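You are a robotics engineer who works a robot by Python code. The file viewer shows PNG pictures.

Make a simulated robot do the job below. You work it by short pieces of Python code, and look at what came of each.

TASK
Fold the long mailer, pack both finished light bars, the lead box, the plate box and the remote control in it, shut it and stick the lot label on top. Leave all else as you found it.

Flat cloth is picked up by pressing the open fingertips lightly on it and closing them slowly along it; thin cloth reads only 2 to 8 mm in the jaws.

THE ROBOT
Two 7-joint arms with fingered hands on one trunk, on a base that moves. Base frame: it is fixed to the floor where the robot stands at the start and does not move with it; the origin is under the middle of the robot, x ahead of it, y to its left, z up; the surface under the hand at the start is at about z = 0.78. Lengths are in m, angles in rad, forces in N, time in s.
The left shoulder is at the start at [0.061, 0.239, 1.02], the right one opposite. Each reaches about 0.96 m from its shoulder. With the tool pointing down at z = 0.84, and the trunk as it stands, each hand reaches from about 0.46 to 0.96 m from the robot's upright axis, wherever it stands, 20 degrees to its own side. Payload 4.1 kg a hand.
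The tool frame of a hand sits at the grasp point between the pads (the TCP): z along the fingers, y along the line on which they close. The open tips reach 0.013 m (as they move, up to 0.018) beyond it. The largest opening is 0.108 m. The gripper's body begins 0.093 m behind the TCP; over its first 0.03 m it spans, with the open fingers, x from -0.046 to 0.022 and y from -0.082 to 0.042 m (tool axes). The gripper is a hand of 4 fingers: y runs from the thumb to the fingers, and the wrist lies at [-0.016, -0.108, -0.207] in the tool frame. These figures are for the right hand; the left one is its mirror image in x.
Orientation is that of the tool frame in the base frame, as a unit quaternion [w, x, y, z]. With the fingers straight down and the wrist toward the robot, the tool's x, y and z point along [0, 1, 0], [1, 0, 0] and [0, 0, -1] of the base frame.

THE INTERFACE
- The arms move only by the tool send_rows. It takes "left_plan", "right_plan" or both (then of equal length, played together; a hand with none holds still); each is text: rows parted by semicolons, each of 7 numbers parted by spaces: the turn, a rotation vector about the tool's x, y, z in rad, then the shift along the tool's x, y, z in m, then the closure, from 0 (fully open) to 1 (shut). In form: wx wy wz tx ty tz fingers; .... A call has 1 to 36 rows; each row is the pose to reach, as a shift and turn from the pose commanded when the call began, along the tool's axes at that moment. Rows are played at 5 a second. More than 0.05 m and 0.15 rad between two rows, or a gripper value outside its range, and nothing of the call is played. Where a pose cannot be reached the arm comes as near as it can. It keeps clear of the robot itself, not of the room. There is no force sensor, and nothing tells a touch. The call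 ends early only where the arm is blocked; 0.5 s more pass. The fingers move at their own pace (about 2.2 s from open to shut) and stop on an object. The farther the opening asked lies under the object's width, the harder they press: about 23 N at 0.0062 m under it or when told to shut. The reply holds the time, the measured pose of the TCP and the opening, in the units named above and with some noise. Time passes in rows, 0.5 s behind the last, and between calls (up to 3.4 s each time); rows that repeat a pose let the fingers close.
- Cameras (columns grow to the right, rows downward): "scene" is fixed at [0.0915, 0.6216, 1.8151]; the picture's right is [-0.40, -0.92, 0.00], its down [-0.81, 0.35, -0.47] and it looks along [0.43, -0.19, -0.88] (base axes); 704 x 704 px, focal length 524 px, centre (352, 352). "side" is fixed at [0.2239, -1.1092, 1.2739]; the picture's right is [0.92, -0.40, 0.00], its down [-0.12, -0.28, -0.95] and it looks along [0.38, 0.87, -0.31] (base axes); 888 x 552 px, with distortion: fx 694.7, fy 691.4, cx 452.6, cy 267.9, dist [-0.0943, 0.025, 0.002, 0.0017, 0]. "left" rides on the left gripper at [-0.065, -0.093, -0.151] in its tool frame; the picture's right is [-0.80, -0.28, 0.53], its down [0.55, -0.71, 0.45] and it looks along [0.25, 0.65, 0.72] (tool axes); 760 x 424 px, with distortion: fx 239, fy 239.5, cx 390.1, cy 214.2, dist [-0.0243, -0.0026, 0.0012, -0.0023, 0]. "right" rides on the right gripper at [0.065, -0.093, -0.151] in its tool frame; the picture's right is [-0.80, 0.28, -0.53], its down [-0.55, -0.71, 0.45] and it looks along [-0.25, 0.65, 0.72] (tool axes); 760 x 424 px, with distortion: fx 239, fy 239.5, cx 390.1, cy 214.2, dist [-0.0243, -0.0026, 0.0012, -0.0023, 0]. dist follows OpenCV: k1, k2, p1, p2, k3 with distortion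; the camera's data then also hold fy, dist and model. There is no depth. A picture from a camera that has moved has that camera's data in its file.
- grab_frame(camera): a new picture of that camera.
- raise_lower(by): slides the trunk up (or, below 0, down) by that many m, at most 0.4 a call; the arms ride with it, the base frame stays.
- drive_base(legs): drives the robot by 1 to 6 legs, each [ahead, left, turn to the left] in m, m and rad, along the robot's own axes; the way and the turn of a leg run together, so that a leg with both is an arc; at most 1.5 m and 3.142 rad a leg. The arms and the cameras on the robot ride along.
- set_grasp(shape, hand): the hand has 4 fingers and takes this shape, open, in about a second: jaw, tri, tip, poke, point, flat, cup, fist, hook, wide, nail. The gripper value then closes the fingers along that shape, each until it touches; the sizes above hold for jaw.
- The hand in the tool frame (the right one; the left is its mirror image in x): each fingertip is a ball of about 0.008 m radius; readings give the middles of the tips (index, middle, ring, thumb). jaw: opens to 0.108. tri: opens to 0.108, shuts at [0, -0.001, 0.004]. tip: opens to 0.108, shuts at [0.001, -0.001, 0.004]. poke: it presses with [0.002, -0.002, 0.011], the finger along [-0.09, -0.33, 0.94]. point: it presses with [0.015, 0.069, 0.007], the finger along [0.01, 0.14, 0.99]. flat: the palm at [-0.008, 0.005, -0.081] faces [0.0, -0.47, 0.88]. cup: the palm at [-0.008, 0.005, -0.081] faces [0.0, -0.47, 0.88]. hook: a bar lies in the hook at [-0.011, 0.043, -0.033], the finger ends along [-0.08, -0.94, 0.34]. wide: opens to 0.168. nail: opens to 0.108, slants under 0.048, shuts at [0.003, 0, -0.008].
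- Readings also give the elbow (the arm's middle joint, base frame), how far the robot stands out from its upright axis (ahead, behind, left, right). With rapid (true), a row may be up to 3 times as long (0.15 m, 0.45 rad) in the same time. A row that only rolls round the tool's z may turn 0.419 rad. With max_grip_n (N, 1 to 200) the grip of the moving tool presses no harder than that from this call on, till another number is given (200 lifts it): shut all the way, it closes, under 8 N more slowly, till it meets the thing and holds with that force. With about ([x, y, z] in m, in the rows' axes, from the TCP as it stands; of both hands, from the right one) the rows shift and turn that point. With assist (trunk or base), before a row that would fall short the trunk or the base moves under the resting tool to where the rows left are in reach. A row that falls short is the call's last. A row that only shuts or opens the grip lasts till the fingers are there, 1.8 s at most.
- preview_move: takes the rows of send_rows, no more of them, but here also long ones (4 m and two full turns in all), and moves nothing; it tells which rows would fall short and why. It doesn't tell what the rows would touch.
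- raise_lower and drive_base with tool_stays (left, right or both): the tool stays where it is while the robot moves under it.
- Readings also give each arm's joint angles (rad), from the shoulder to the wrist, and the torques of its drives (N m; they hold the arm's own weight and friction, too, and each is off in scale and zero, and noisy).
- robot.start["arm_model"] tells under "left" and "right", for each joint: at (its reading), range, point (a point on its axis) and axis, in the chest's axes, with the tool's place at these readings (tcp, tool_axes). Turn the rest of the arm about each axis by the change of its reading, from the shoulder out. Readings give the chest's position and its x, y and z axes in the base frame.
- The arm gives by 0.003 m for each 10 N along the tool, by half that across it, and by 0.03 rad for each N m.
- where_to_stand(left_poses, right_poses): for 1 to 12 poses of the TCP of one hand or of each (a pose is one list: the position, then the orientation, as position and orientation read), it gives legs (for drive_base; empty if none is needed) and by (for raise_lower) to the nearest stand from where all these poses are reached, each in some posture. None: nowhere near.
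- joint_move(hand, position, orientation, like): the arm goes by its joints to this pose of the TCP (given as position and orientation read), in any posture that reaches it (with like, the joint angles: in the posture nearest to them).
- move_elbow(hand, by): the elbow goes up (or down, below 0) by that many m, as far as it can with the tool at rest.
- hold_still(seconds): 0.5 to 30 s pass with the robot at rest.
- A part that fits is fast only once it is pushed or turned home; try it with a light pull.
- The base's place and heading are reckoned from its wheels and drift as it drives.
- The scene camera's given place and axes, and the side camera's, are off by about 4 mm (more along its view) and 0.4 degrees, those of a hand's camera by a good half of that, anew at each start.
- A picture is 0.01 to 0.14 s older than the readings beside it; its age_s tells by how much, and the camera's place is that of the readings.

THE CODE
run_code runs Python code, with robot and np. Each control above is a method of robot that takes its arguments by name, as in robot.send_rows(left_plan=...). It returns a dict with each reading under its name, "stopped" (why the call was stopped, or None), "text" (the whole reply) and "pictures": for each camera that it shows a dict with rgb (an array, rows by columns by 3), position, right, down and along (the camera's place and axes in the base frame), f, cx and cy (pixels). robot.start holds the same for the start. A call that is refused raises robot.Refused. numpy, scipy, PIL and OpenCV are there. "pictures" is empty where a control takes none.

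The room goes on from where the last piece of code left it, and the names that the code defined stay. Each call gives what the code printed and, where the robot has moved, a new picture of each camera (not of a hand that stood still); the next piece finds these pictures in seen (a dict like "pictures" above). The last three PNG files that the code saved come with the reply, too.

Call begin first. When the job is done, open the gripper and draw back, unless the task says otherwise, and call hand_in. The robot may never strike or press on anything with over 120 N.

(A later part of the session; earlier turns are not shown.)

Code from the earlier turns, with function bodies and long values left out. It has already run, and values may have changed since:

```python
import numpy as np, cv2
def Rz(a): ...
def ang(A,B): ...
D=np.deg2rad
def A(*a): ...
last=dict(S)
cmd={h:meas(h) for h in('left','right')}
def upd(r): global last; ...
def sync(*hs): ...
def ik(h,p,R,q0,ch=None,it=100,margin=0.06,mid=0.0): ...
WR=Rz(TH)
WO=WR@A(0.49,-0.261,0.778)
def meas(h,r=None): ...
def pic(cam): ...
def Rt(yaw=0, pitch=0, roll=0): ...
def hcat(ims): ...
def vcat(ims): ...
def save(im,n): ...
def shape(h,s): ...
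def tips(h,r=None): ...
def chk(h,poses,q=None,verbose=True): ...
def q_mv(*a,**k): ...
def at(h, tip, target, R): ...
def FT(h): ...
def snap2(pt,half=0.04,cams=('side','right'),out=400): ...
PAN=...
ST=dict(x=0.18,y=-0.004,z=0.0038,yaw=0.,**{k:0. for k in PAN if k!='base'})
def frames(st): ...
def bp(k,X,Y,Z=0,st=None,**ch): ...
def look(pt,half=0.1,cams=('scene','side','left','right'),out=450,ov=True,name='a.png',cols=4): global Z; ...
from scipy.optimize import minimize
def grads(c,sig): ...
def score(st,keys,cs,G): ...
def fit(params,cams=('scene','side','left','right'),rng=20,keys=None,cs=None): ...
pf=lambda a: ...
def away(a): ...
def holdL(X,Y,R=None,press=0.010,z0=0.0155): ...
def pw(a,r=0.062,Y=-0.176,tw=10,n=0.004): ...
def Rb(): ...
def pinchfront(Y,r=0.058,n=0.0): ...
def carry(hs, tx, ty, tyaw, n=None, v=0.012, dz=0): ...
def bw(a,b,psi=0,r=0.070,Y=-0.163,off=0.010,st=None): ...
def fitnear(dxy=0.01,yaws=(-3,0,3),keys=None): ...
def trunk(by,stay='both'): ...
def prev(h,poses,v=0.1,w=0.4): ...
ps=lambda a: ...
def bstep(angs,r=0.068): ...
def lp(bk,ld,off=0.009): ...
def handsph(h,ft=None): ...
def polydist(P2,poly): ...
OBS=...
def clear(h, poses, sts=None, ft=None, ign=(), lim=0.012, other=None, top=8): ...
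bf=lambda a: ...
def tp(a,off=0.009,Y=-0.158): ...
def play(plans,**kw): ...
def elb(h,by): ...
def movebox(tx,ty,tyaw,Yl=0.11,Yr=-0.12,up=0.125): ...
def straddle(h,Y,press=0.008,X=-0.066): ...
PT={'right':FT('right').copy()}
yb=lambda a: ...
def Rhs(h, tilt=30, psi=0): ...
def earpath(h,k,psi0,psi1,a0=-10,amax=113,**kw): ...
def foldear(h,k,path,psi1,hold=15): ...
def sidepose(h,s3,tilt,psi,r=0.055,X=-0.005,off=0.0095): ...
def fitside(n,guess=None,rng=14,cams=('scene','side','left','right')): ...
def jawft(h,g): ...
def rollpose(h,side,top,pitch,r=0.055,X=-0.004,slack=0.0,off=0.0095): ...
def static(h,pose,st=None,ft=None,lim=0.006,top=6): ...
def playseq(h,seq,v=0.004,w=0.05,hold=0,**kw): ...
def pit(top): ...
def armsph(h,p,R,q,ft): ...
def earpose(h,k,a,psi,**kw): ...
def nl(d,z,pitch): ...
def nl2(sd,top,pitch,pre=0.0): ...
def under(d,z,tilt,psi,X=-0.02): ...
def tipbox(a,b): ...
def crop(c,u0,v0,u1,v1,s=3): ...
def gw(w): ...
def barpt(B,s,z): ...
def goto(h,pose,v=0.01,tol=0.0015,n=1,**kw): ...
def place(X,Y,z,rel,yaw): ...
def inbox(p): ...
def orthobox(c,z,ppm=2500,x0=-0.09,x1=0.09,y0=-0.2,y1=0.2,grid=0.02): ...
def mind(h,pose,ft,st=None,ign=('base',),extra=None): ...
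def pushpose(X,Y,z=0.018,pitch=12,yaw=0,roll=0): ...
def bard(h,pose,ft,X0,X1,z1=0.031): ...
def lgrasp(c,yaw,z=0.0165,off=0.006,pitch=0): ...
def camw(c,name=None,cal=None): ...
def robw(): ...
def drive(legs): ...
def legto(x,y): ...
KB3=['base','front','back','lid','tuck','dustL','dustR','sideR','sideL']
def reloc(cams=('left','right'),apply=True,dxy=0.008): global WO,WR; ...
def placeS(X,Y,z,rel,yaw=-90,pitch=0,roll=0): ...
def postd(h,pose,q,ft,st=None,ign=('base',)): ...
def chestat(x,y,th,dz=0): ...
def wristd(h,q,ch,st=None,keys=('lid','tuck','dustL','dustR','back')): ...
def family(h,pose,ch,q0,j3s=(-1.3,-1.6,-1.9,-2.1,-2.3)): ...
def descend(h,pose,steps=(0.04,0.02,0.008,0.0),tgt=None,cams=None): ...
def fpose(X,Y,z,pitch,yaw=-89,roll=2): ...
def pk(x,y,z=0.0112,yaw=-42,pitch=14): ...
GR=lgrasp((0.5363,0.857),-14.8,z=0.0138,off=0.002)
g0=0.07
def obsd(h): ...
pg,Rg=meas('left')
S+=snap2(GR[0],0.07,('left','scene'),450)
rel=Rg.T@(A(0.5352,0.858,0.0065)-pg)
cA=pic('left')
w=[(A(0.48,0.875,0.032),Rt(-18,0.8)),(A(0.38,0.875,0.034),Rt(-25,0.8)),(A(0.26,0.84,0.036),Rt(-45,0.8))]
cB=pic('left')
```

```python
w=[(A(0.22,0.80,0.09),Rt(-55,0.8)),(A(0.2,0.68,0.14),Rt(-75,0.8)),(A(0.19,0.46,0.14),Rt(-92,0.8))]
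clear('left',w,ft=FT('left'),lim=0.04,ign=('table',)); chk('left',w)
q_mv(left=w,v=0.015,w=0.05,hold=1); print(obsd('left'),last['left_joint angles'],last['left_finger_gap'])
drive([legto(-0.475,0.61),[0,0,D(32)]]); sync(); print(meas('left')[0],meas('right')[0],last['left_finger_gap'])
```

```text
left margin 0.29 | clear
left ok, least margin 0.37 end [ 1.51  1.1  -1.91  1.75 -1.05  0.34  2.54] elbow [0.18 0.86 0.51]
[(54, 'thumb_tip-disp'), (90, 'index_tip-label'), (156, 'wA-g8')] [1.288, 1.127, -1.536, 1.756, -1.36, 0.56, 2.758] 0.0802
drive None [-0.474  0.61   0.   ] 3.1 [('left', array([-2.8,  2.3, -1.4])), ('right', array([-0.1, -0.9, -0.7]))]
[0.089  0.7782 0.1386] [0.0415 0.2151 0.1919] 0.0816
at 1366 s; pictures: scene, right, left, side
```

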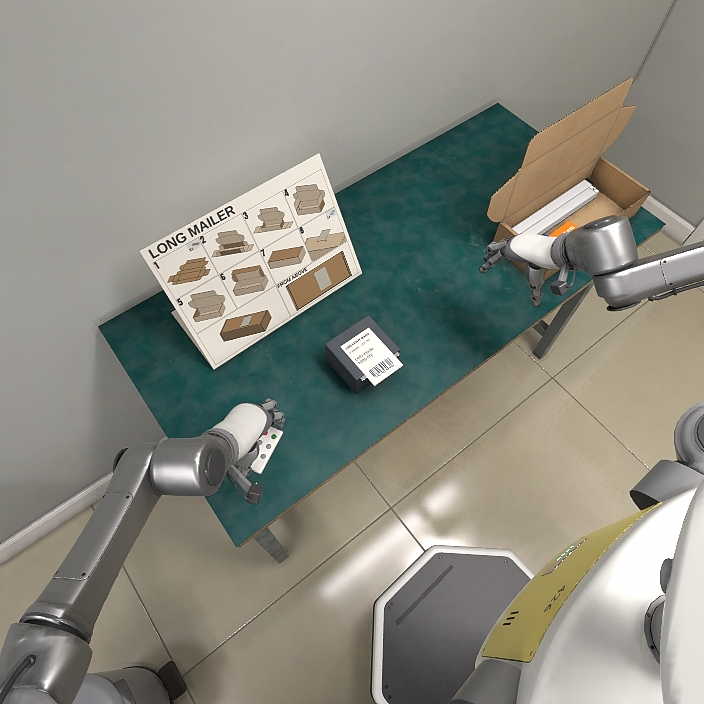

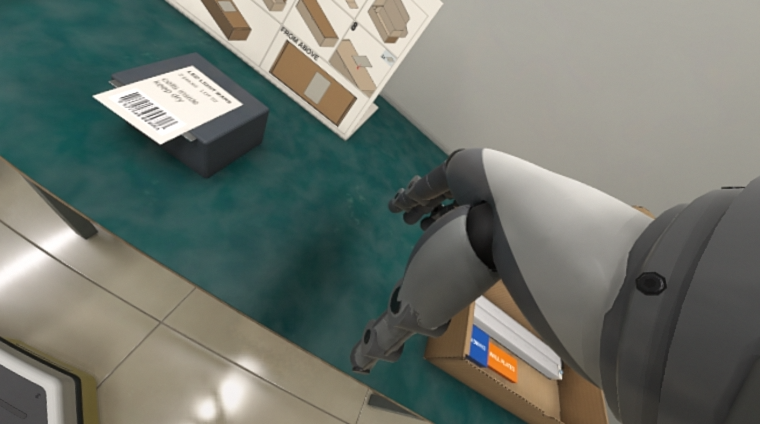

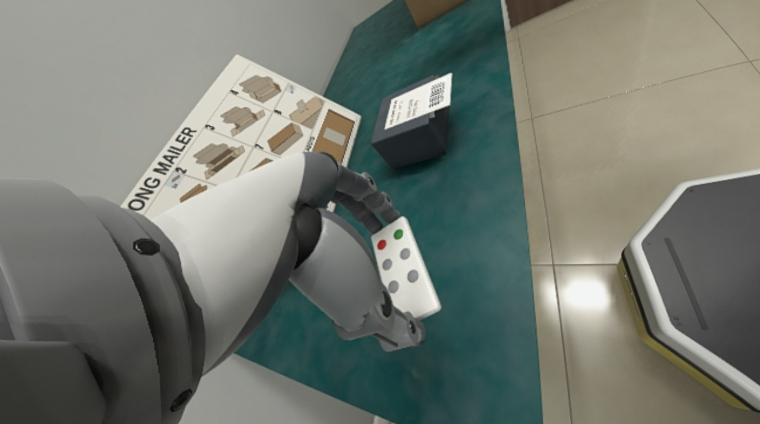

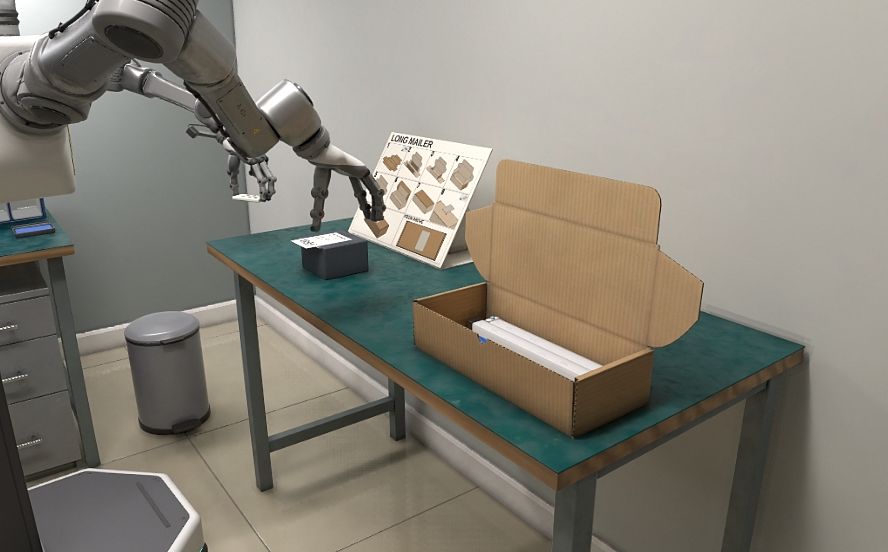

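```python
drive([legto(-0.475,-0.15)]); sync(); print(meas('left')[0],meas('right')[0],last['left_finger_gap'])
trunk(0.055); reloc()
PL=placeS(-0.012,-0.094,0.0095,rel,-89,0.8,2)
w=[(PL[0]+[-0.03,0.02,0.125],PL[1])]
clear('left',w+[(PL[0]+[0,0,0.09],PL[1]),PL],ft=FT('left'),lim=0.03,ign=('table','base'))
q_mv(left=w,v=0.015,w=0.05,hold=1); print(last['left_joint angles'],last['left_finger_gap'],wristd('left',np.array(last['left_joint angles']),None))
reloc(dxy=0.003)
clear('left',[(PL[0]+[0,0,0.09],PL[1]),PL],ft=FT('left'),lim=0.03,ign=('table','base'))
cs={c:pic(c) for c in ('left','right')}
save(vcat([orthobox(cs[c],0.019) for c in cs]),'a.png')
```

```text
drive None [-0.47 -0.15  0.  ] 3.8 [('left', array([ 4.7, -1.3,  0.4])), ('right', array([ 1.8, -1.5, -0.2]))]
[0.0954 0.0238 0.139 ] [ 0.0523 -0.5401  0.1917] 0.0796
trunk None [-0.4631 -0.149   0.4901] [-0.776, 0.164]
{'x': 0.1474, 'y': -0.1687, 'yaw': -3.8}
shift at box mm 2.3 -15.4 deg -3.59
left margin 0.31 | wA-tuck -3@1; wA-lid 0@2; index-inR 15@2; index-rimR 16@2; middle-inR 19@2; index-feR 19@2; wrist-lid 20@2; middle-rimR 20@2
[1.306, 0.447, -1.475, 1.304, -1.251, 0.737, 2.316] 0.0831 0.0197732318485421
{'x': 0.1446, 'y': -0.1534, 'yaw': -0.2}
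shift at box mm -0.5 -0.1 deg 0.02
left margin 0.52 | wA-tuck -4@0; wA-lid -0@1; index-inR 15@1; index-rimR 16@1; middle-inR 19@1; index-feR 20@1; wrist-lid 20@1; middle-rimR 20@1
at 1376 s; pictures: scene, right, left, side, a.png
```

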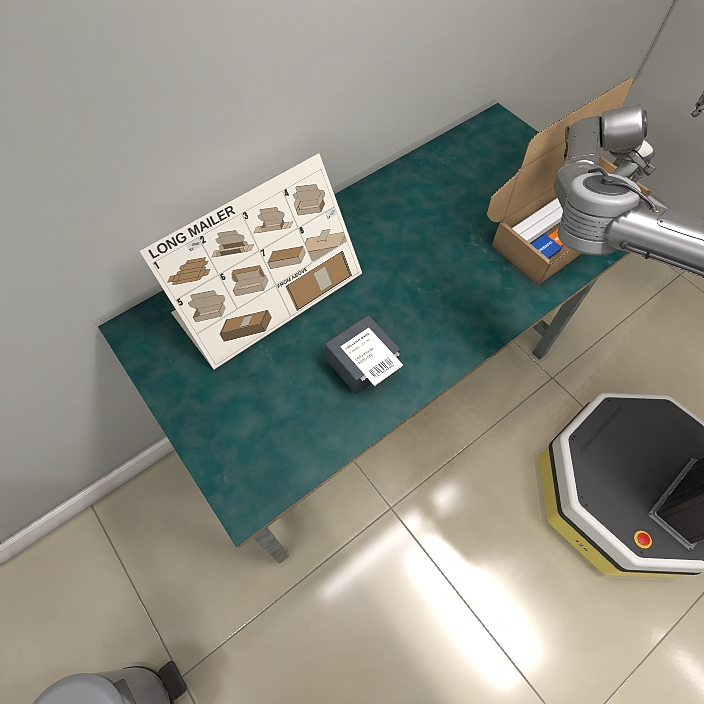

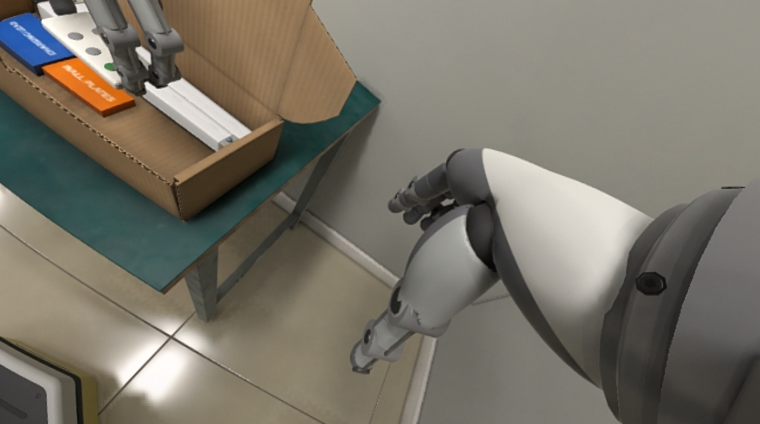

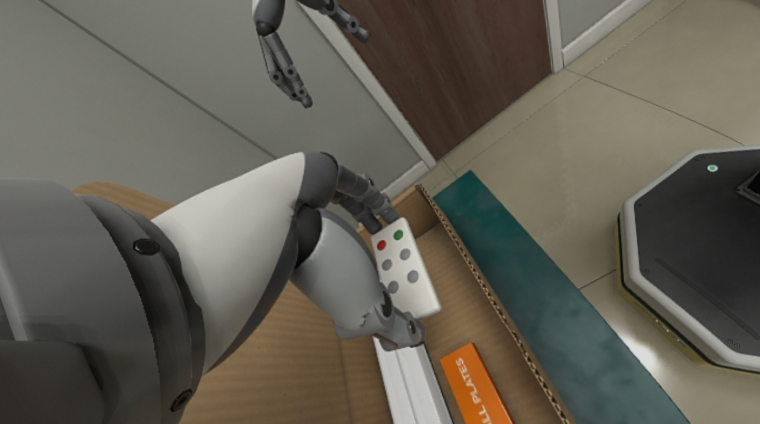

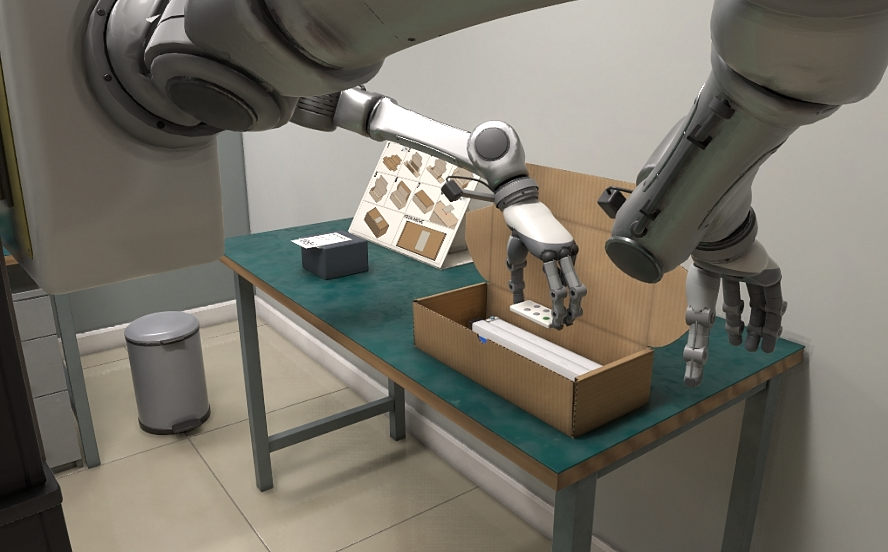

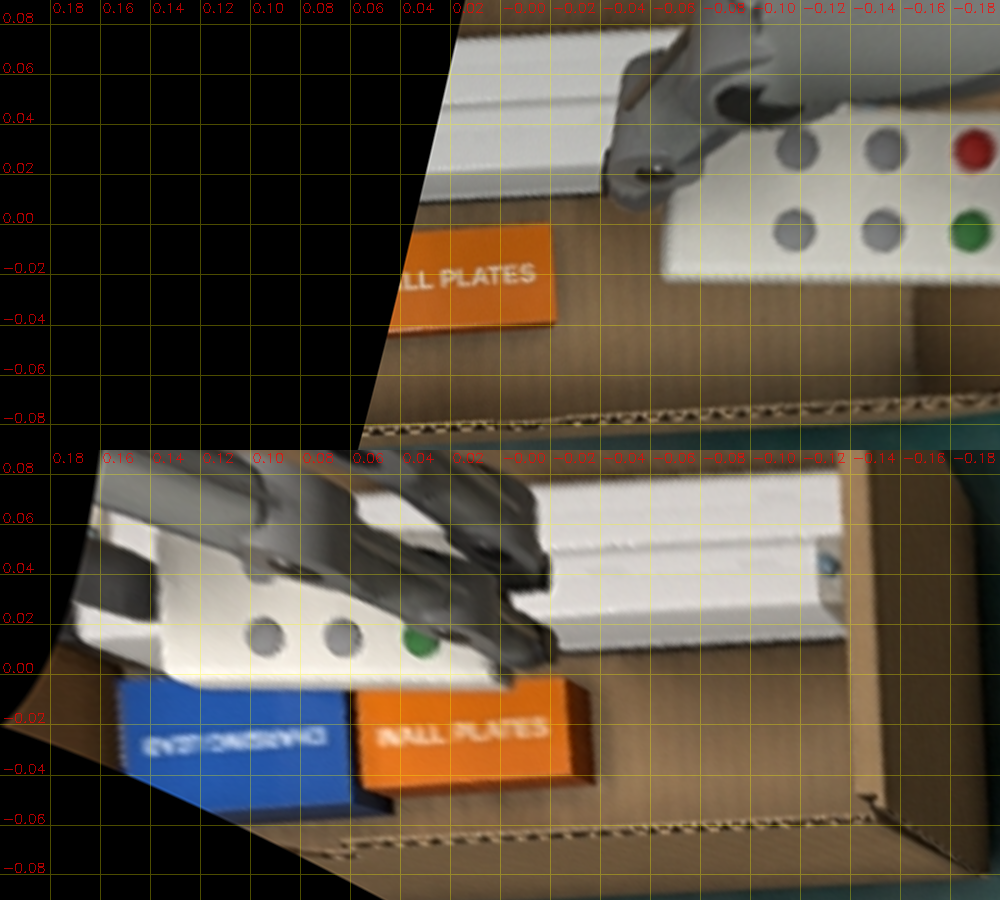

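```python
def robustfit(cams,keys=KB3,dxy=0.008,dyaw=(-3,-1.5,0,1.5,3),top=5,cs=None):
    cs=cs or [pic(c) for c in cams]; G2=[grads(c,2.0) for c in cs]; G1=[grads(c,1.0) for c in cs]; s0=dict(ST); sc=A(0.001,0.001,0.3)
    mk=lambda v:{**s0,'x':v[0],'y':v[1],'yaw':v[2]}
    st=[A(s0['x']+a,s0['y']+b,s0['yaw']+d) for a in(-dxy,0,dxy) for b in(-dxy,0,dxy) for d in dyaw]
    st=sorted(st,key=lambda v:-score(mk(v),keys,cs,G2))[:top]; res=[]
    for v in st:
        for G,s in((G2,3.),(G1,1.5)):
            r=minimize(lambda d:-score(mk(v+d*sc),keys,cs,G),np.zeros(3),method='Nelder-Mead',options=dict(initial_simplex=np.vstack([np.zeros(3),np.eye(3)*s]),xatol=0.1,fatol=0.01,maxfev=150)); v=v+r.x*sc
        res.append((-r.fun,v))
    res.sort(key=lambda t:-t[0]); print([(round(s,1),np.round(v,4).tolist()) for s,v in res[:4]])
    ST.update(x=float(res[0][1][0]),y=float(res[0][1][1]),yaw=float(res[0][1][2]))
def reloc(cams=('left','right'),apply=True,dxy=0.008):
    global WO,WR
    true=dict(ST); robustfit(cams,dxy=dxy)
    d=D(ST['yaw']-true['yaw']); Rd=Rz(d); t=A(ST['x'],ST['y'],0)-Rd@A(true['x'],true['y'],0)
    print('shift at box mm',np.round((ST['x']-true['x'])*1000,1),np.round((ST['y']-true['y'])*1000,1),'deg',round(np.degrees(d),2))
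    ST.update(true)
    if apply:
        WO=WO+WR@t; WR=WR@Rd
        for h in cmd: cmd[h]=(Rd.T@(cmd[h][0]-t),Rd.T@cmd[h][1])
elb('left',0.09)
reloc(dxy=0.006)
cs={c:pic(c) for c in ('left','right')}
save(vcat([orthobox(cs[c],0.019) for c in cs]),'a.png')
look(bp('base',0,-0.05,0.05),0.2,cams=('scene','side','left','right'),ov=True,name='b.png'); print(robw())
```

```text
left elbow [-0.0332  0.1449  0.5076] [1.553, 0.431, -1.95, 1.368, -0.618, 0.41, 1.979] None
[(np.float64(84.4), [0.1325, -0.1556, 2.9695]), (np.float64(84.4), [0.1328, -0.1557, 2.9175]), (np.float64(84.3), [0.1327, -0.1557, 2.9331]), (np.float64(73.2), [0.1554, -0.1487, -4.306])]
shift at box mm -12.5 -2.3 deg 3.18
(array([-0.4592, -0.1371,  0.    ]), np.float64(0.07315704387210245))
at 1378 s; pictures: scene, side, a.png, b.png
```

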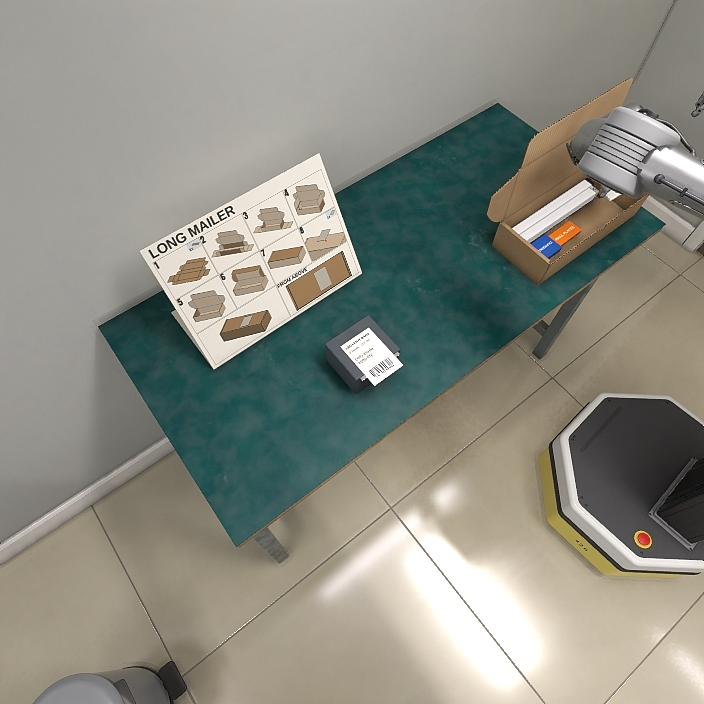

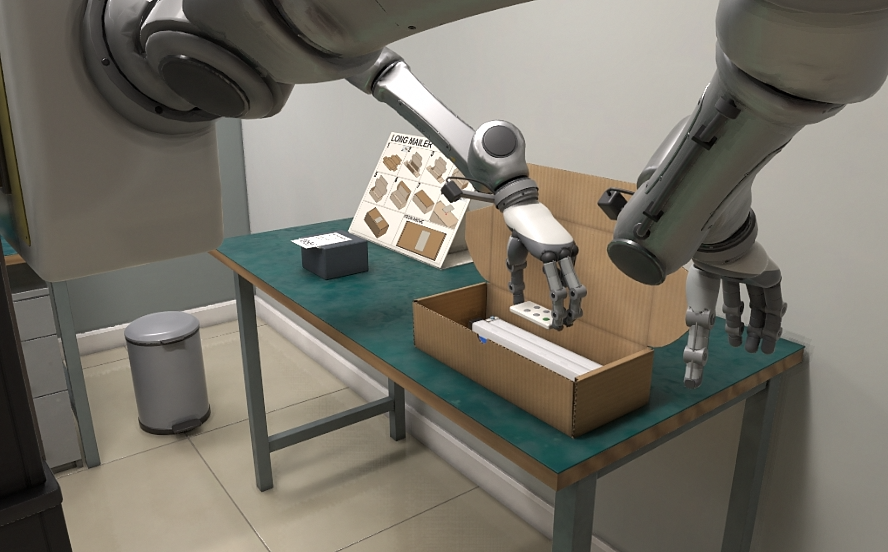

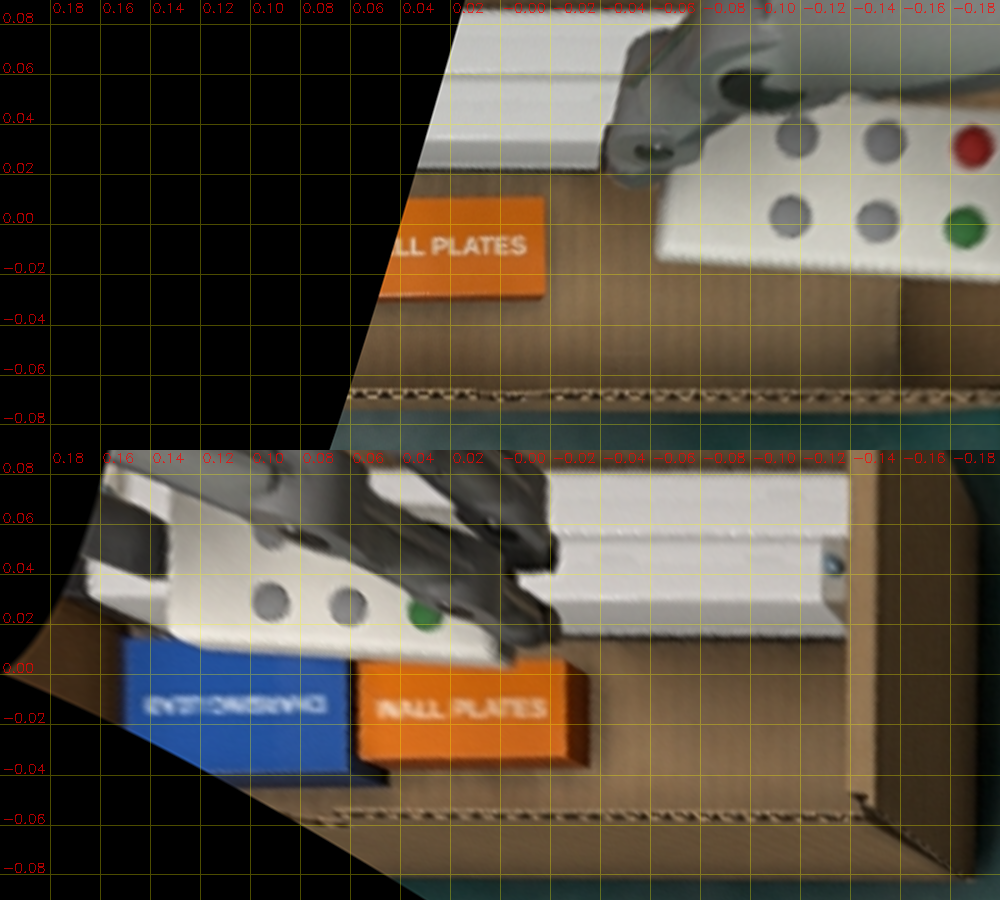

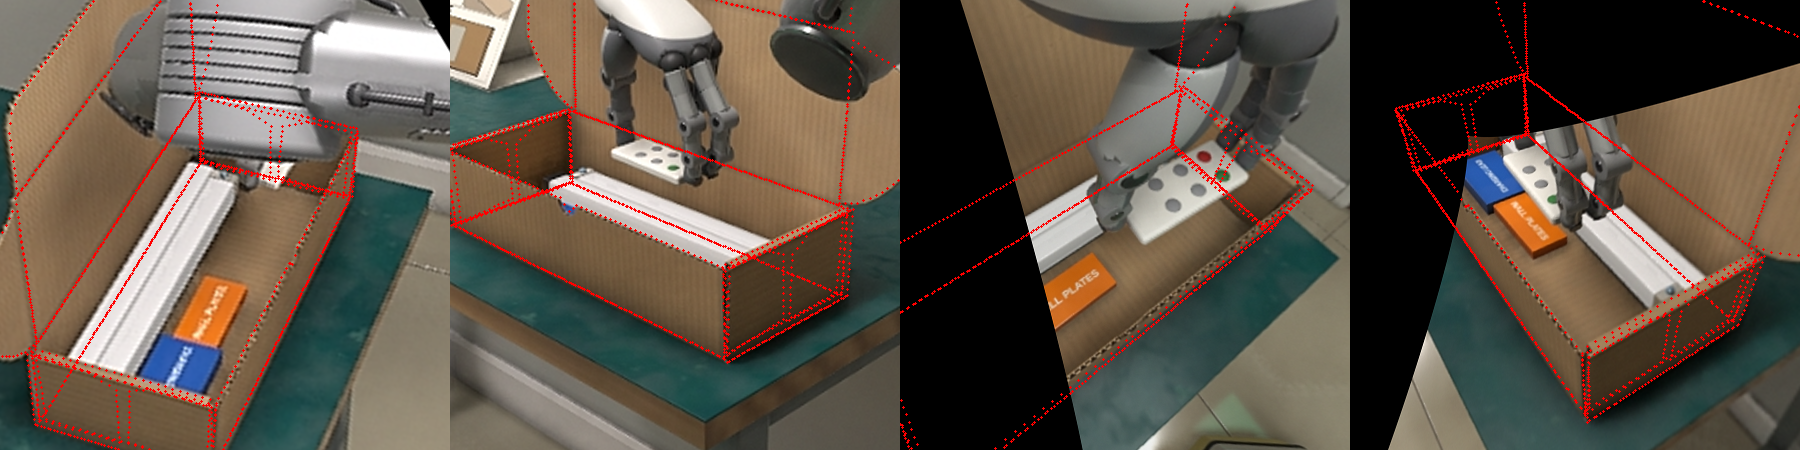

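```python
PL=placeS(-0.012,-0.092,0.0098,rel,-88,0.8,2.5)
clear('left',[(PL[0]+[0,0,0.09],PL[1]),PL],ft=FT('left'),lim=0.03,ign=('table','base'))
goto('left',(PL[0]+[0,0,0.09],PL[1]),v=0.008)
S=[]
for dz,v in ((0.04,0.008),(0.012,0.006),(0.0,0.003)):
    q_mv(left=(A(*cmd['left'][0][:2],PL[0][2]+dz),None),v=v,hold=2)
    a_=ang(meas('left')[1],cmd['left'][1]); print(dz,np.round((meas('left')[0]-cmd['left'][0])*1000,1),round(a_,3),round(wristd('left',np.array(last['left_joint angles']),None),3),last['left_finger_gap'])
    S+=snap2(bp('base',-0.01,-0.09,0.02),0.08,('left','right'),400)
    if a_>0.02: break
save(vcat([hcat(S[0::2]),hcat(S[1::2])]),'a.png'); print([inbox(t) for t in tips('left')])
```

```text
left margin 0.61 | wA-tuck 14@0; wA-lid 17@1; index-inR 17@1; index-rimR 18@1; middle-inR 20@1; middle-rimR 21@1; index-feR 22@1; wrist-lid 24@1
left err mm [0.  0.8 0.2] ang 0.009
0.04 [-0.5 -0.3  1.4] 0.009 0.02 0.082
0.012 [-0.2  0.7 -0.1] 0.009 0.024 0.0827
0.0 [ 0.1 -0.8  1.2] 0.009 0.024 0.0819
[array([-0.0229, -0.1397,  0.0102]), array([-0.0037, -0.1409,  0.0112]), array([ 0.0094, -0.0877,  0.0864]), array([-0.0086, -0.0429,  0.0113])]
at 1385 s; pictures: scene, left, side, a.png
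```

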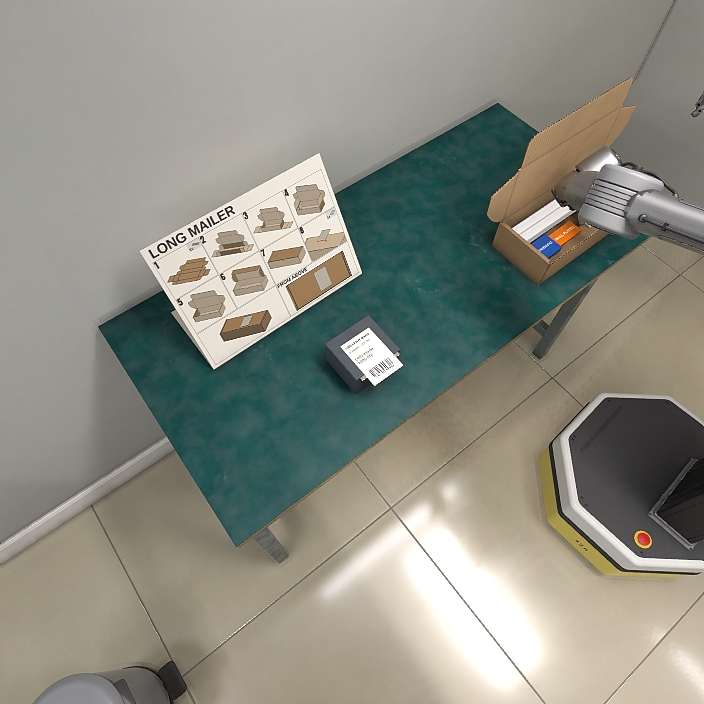

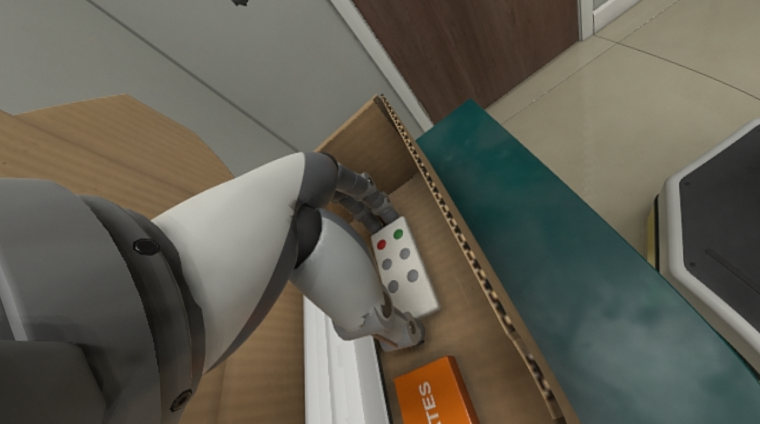

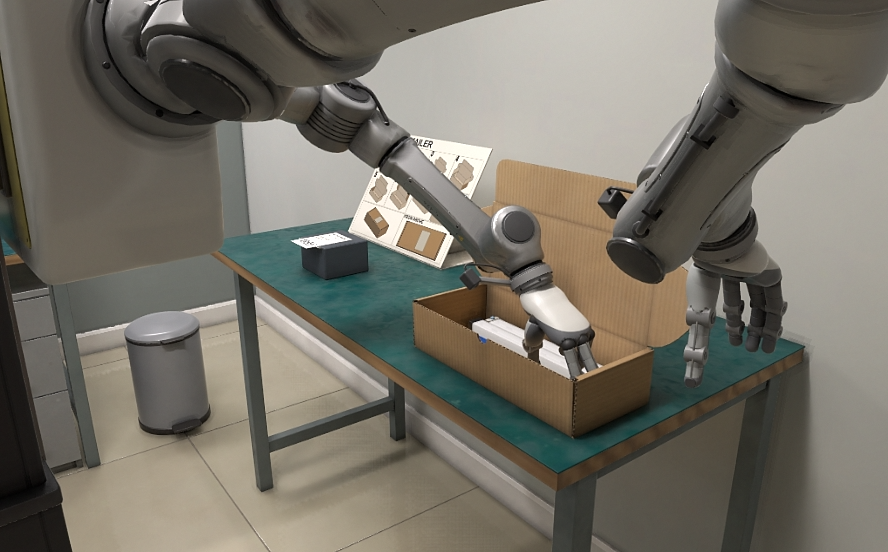

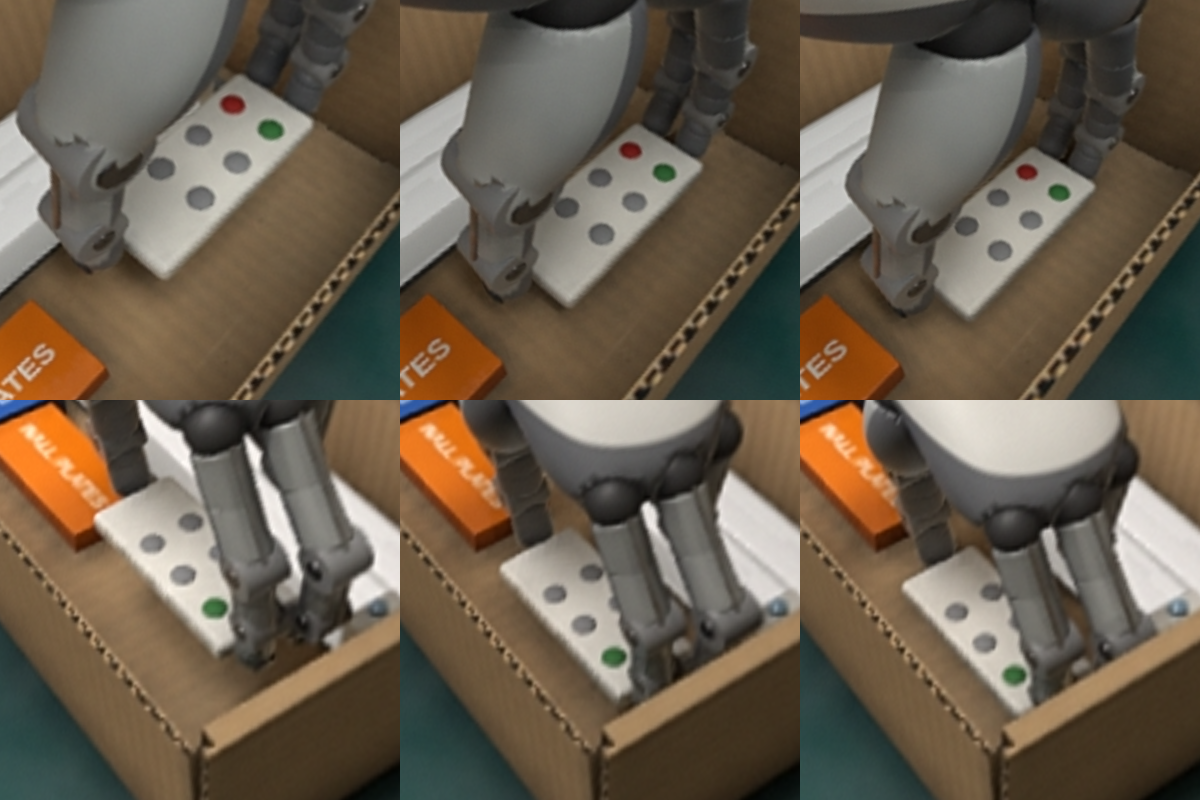

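```python
q_mv(left=(cmd['left'][0]+[0,0,-0.001],None),gl=0.07,hold=3)
q_mv(left=(cmd['left'][0]+[0,0,0.03],None),v=0.006)
q_mv(left=[(cmd['left'][0]+[-0.02,0.01,0.10],None),(A(0.05,-0.05,0.17),Rt(-70,0)),(A(0.05,0.02,0.17),Rt(-20,0)),(A(0.07,0.03,0.17),Rt(0,0))],v=0.02,w=0.08)
q_mv(right=(A(0.07,-0.36,0.17),Rt(0,0)),hold=2)
reloc(dxy=0.003)
cs={c:pic(c) for c in ('left','right')}
save(vcat([orthobox(cs[c],0.031) for c in cs]),'a.png'); print(last['left_joint angles'],last['right_joint angles'])
```

```text
[(np.float64(137.2), [0.1483, -0.154, -0.3692]), (np.float64(137.2), [0.1483, -0.154, -0.3708]), (np.float64(137.2), [0.1483, -0.154, -0.3701]), (np.float64(137.2), [0.1483, -0.154, -0.3695])]
shift at box mm 3.2 -0.7 deg -0.15
[1.67, 0.908, -2.243, 2.32, 0.346, -1.07, 2.234] [0.983, 1.321, -1.576, 2.443, 0.323, -1.234, 1.765]
at 1397 s; pictures: scene, right, left, side, a.png
```

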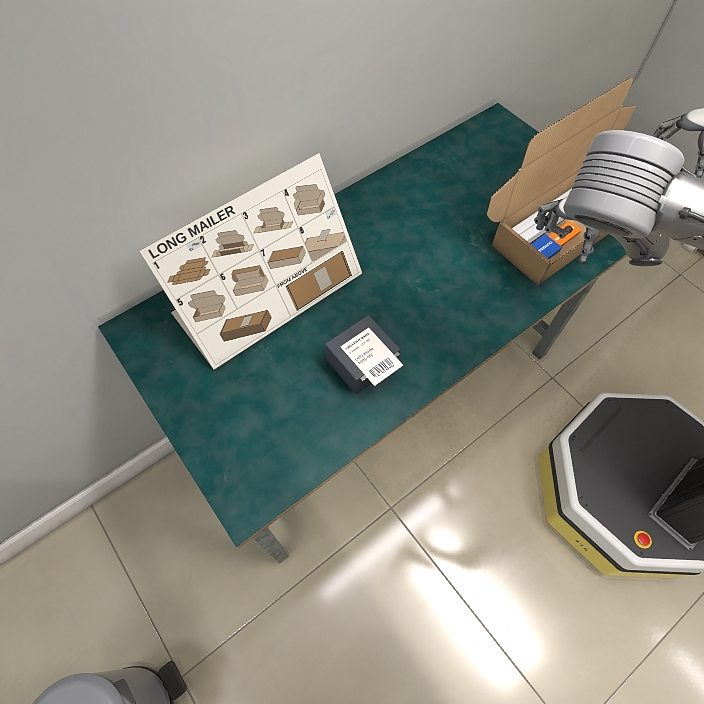

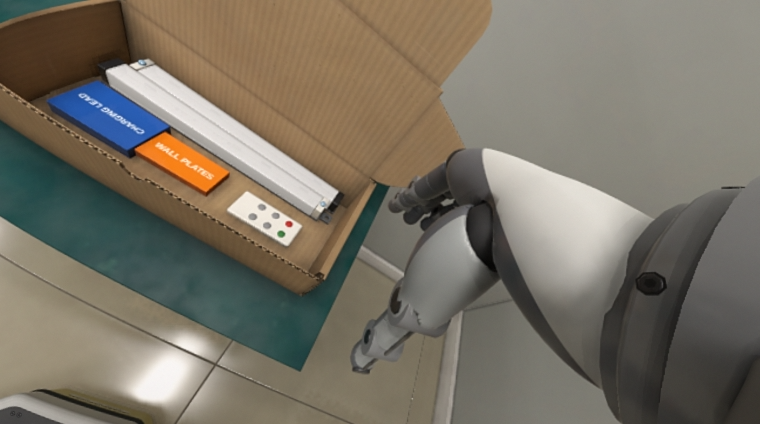

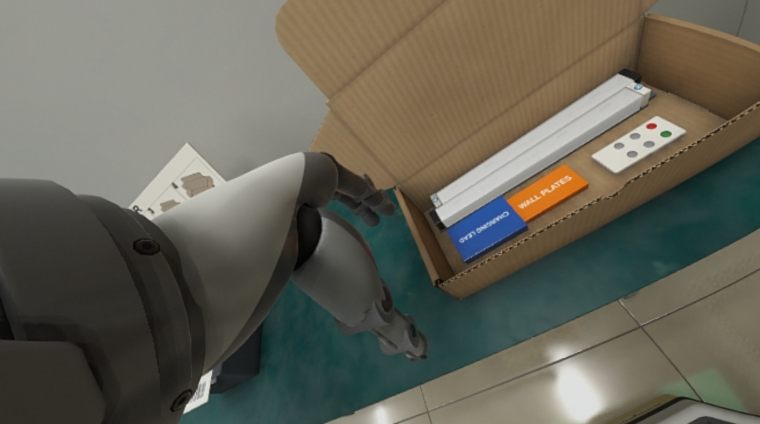

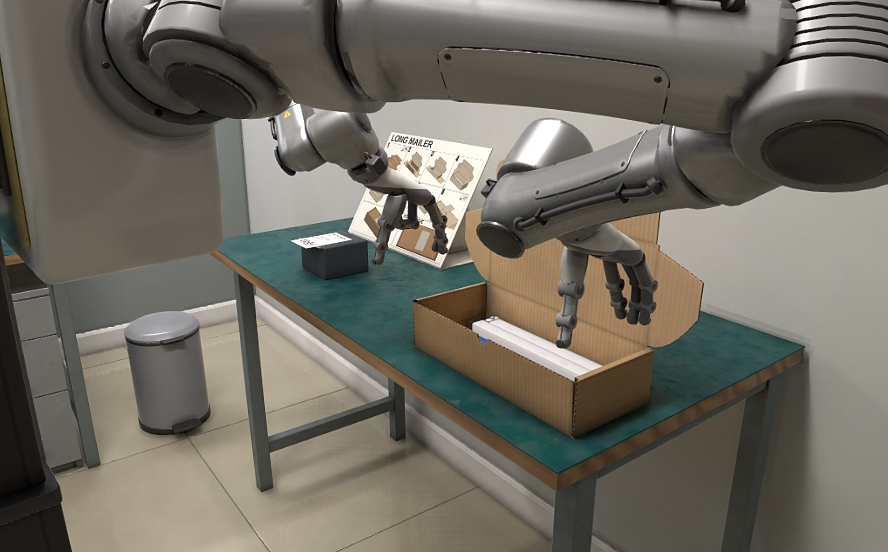

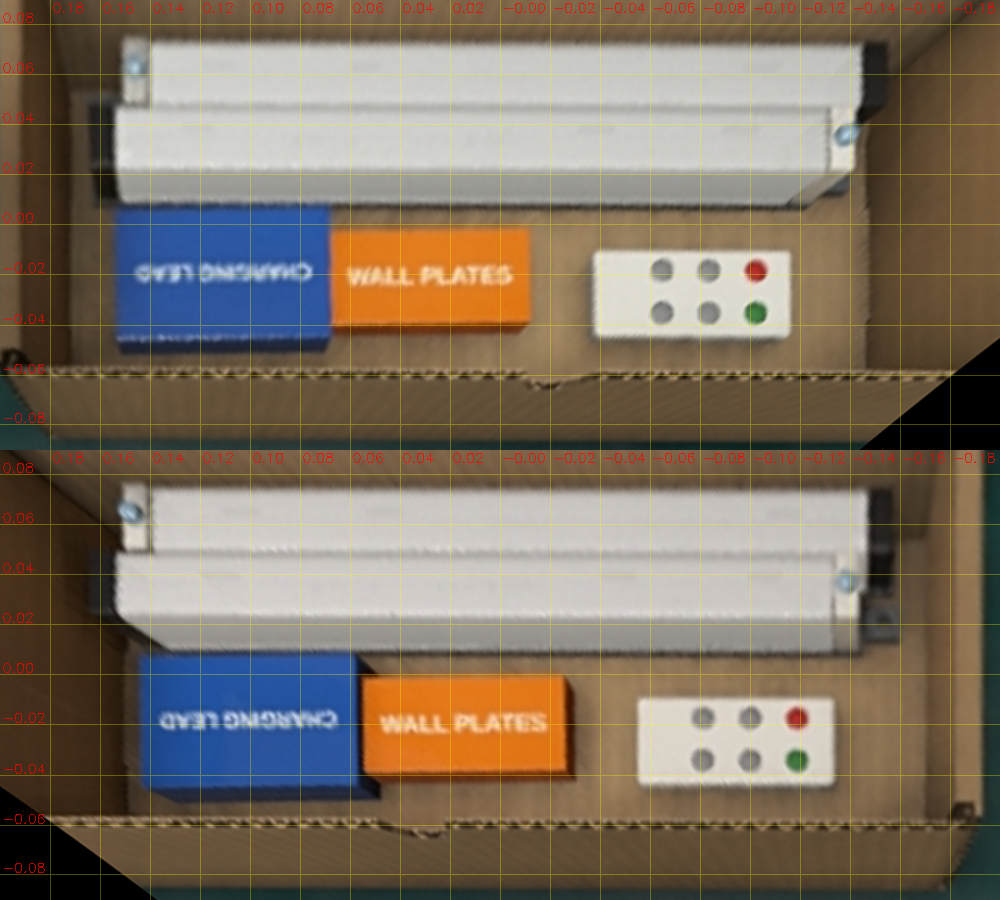

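```python
fit(['back'],rng=5); fit(['lid'],rng=8); fit(['tuck'],rng=8); fit(['dustL'],rng=8); fit(['dustR'],rng=8); fit(['front'],rng=5)
def dustpose(h,a,psi,tilt=45,u=0.075,r=0.056,**st):
    n='L' if h=='left' else 'R'; s=1 if h=='left' else -1
    st={'dust'+n:a,**st}
    return at(h,PT[h][0],bp('dust'+n,0.159+u,s*(0.171+r),-0.0105,**st),Rhs(h,tilt,psi)),st
for a in (-10,0,30,60,90,115):
    res=[]
    for tilt in (15,30,45,60):
        for psi in (-45,-30,-15,0,15,30,45):
            po,st=dustpose('left',a,psi,tilt); F=frames({**ST,**st}); n,c,r=armsph('left',*po,None,PT['left']); d=9
            for k in ('lid','tuck','dustL','back','sideL','front'):
                l=(c-F[k][1])@F[k][0]; dd=np.hypot(polydist(l[:,:2],PAN[k][3]),l[:,2]+0.001)-r-0.001
                dd[[i for i,x in enumerate(n) if x.startswith('index') and k=='dustL' and c[i] is not None and np.linalg.norm(c[i]-(po[0]+po[1]@PT['left'][0]))<0.015]]=9
                d=min(d,dd.min())
            res.append((tilt,psi,round(d*1000)))
    print(a,np.array([x[2] for x in res]).reshape(4,7).tolist())
```

```text
{'back': 90.0}
{'lid': -2.0}
{'tuck': 0.0}
{'dustL': 0.0}
{'dustR': -3.0}
{'front': 87.0}
-10 [[17, 15, 13, 8, 4, 0, -5], [16, 15, 12, 8, 4, 1, -4], [12, 9, 4, 1, 1, 1, -1], [8, 3, -2, -8, -6, -3, 1]]
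0 [[18, 17, 15, 11, 6, 3, -2], [16, 16, 14, 11, 6, 4, -1], [13, 13, 8, 3, 0, 1, 1], [9, 6, 1, -4, -9, -4, -2]]
30 [[16, 17, 18, 17, 15, 11, 6], [14, 16, 16, 16, 14, 11, 6], [11, 13, 14, 13, 8, 4, 1], [8, 10, 9, 6, 1, -4, -9]]
60 [[10, 13, 16, 18, 18, 17, 15], [8, 11, 14, 16, 16, 16, 14], [5, 8, 11, 13, 14, 13, 9], [2, 5, 8, 10, 9, 7, 2]]
90 [[1, 6, 10, 13, 16, 18, 18], [-1, 4, 8, 11, 14, 16, 17], [-3, 1, 5, 9, 11, 13, 14], [-9, -2, 2, 5, 8, 11, 9]]
115 [[-10, -6, 3, 7, 11, 15, 17], [-10, -7, 1, 5, 9, 13, 15], [-9, -9, -1, 3, 7, 10, 12], [-10, -10, -6, 0, 3, 6, 9]]
at 1397 s; pictures: none, as the robot has not moved
```

```python
def dustpath(h,amax=114,tilt=28,psi0=-10,psi1=30,**kw):
    s=1 if h=='left' else -1; out=Rb()[:,1]*s
    an=list(range(0,amax-2,10))+[amax]
    p0,_=dustpose(h,-10,psi0,tilt,**kw)
    ps=[dustpose(h,a,np.interp(a,[0,100],[psi0,psi1]),tilt,**kw) for a in an]
    path=[(p0[0]+out*0.06+[-0.05,0,0.02],p0[1]),(p0[0]+out*0.05,p0[1]),p0]+[p for p,_ in ps]
    return path,[None]*3+[s_ for _,s_ in ps]
shape('left','poke')
DP,DS=dustpath('left')
pre=[(A(0.07,0.14,0.19),Rhs('left',55,30))]
clear('left',pre+DP,[None]+DS,ft=PT['left'],ign=(('index_tip','dustL'),('index','dustL')),lim=0.02,other=pinchfront(0.03)); chk('left',pre+DP)
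q_mv(left=pre+DP[:1],v=0.025); print(last['left_joint angles'])
clear('right',[pinchfront(0.03,0.13),pinchfront(0.03)],ft=jawft('right',0.5),lim=0.02)
```

```text
left poke None [[-0.0026, 0.0035, 0.0039], [0.0096, -0.0047, -0.0486], [0.0263, -0.0084, -0.0557], [-0.0065, 0.0, -0.0408]] 0.0
left margin 0.03 | thumb-dustL 10@3; thumb_tip-dustL 14@4; middle-dustL 14@4
left ok, least margin 0.16 end [ 0.17  0.39 -0.52  1.96  0.07 -0.74  1.65] elbow [-0.32  0.24  0.15]
[0.801, 1.042, -1.274, 1.269, -0.117, 0.654, 2.445]
right margin 0.09 | clear
at 1403 s; pictures: scene, left, side
```

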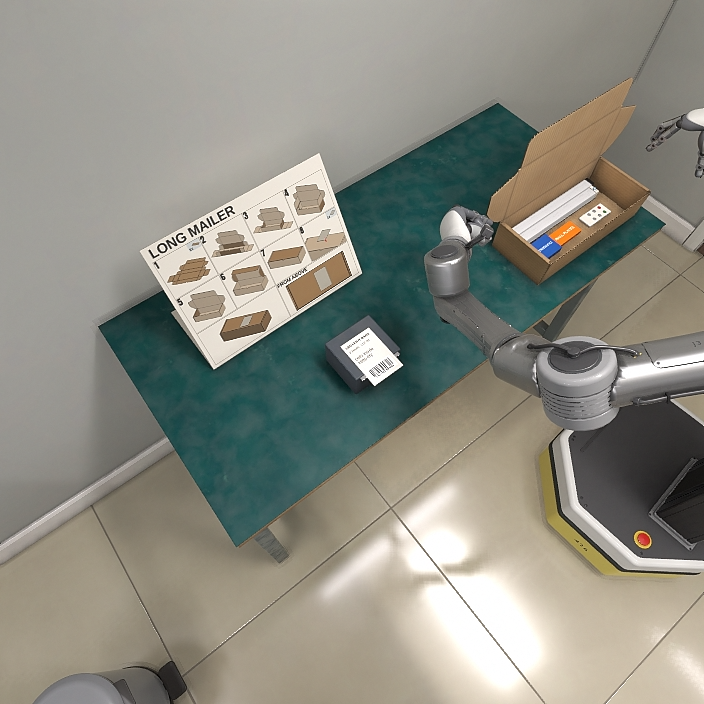

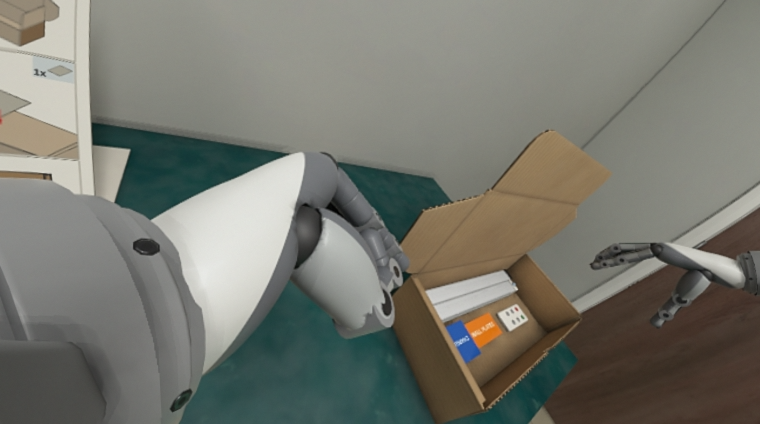

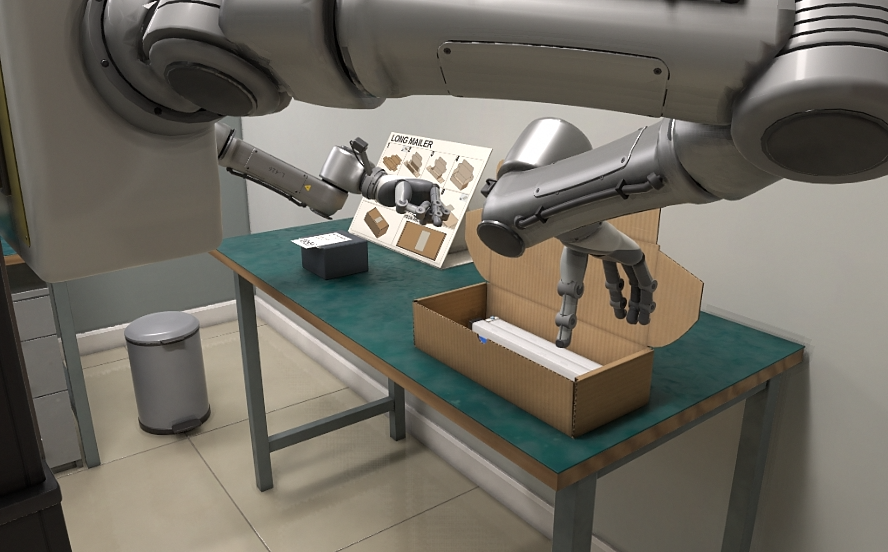

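```python
q_mv(right=[(A(0.09,-0.25,0.15),Rt(0,0)),pinchfront(0.03,0.13)],gr=0.5,hold=1)
goto('right',pinchfront(0.03),v=0.012)
q_mv(gr=1.0,hold=1,max_grip_n=20); print(last['right_joint angles'],FT('right')[:,1])
q_mv(left=DP[1],v=0.015); q_mv(left=DP[2],v=0.01,hold=1); print(last['left_joint angles'])
q=np.array(last['left_joint angles'])
for p,R in DP[3:]:
    q,e_,a_=ik('left',p,R,q,it=30); print(np.round(q,2))
look(bp('dustL',0.23,0.21),0.1,ov=True)
```

```text
right err mm [-0.6  1.3 -1.2] ang 0.004
[1.016, 0.574, -1.674, 2.04, 0.297, -1.534, 1.97] [ 0.0088  0.01    0.0093 -0.0056]
[0.885, 0.864, -1.328, 1.107, -0.11, 0.625, 2.457]
[ 0.87  0.88 -1.32  1.12 -0.11  0.62  2.45]
[ 0.81  0.92 -1.28  1.25 -0.12  0.49  2.46]
[ 0.76  0.96 -1.23  1.37 -0.12  0.37  2.46]
[ 0.7   0.98 -1.18  1.47 -0.13  0.24  2.47]
[ 0.64  0.99 -1.13  1.56 -0.15  0.12  2.47]
[ 0.58  0.98 -1.09  1.65 -0.17 -0.01  2.48]
[ 0.53  0.97 -1.05  1.72 -0.19 -0.13  2.49]
[ 0.49  0.95 -1.02  1.78 -0.23 -0.26  2.51]
[ 0.46  0.92 -1.    1.83 -0.26 -0.38  2.52]
[ 0.44  0.88 -1.    1.87 -0.29 -0.5   2.54]
[ 0.42  0.83 -0.99  1.9  -0.32 -0.62  2.55]
[ 0.43  0.81 -1.    1.9  -0.32 -0.64  2.54]
[ 0.44  0.8  -1.01  1.9  -0.32 -0.65  2.54]
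at 1414 s; pictures: scene, right, left, side, a.png
```

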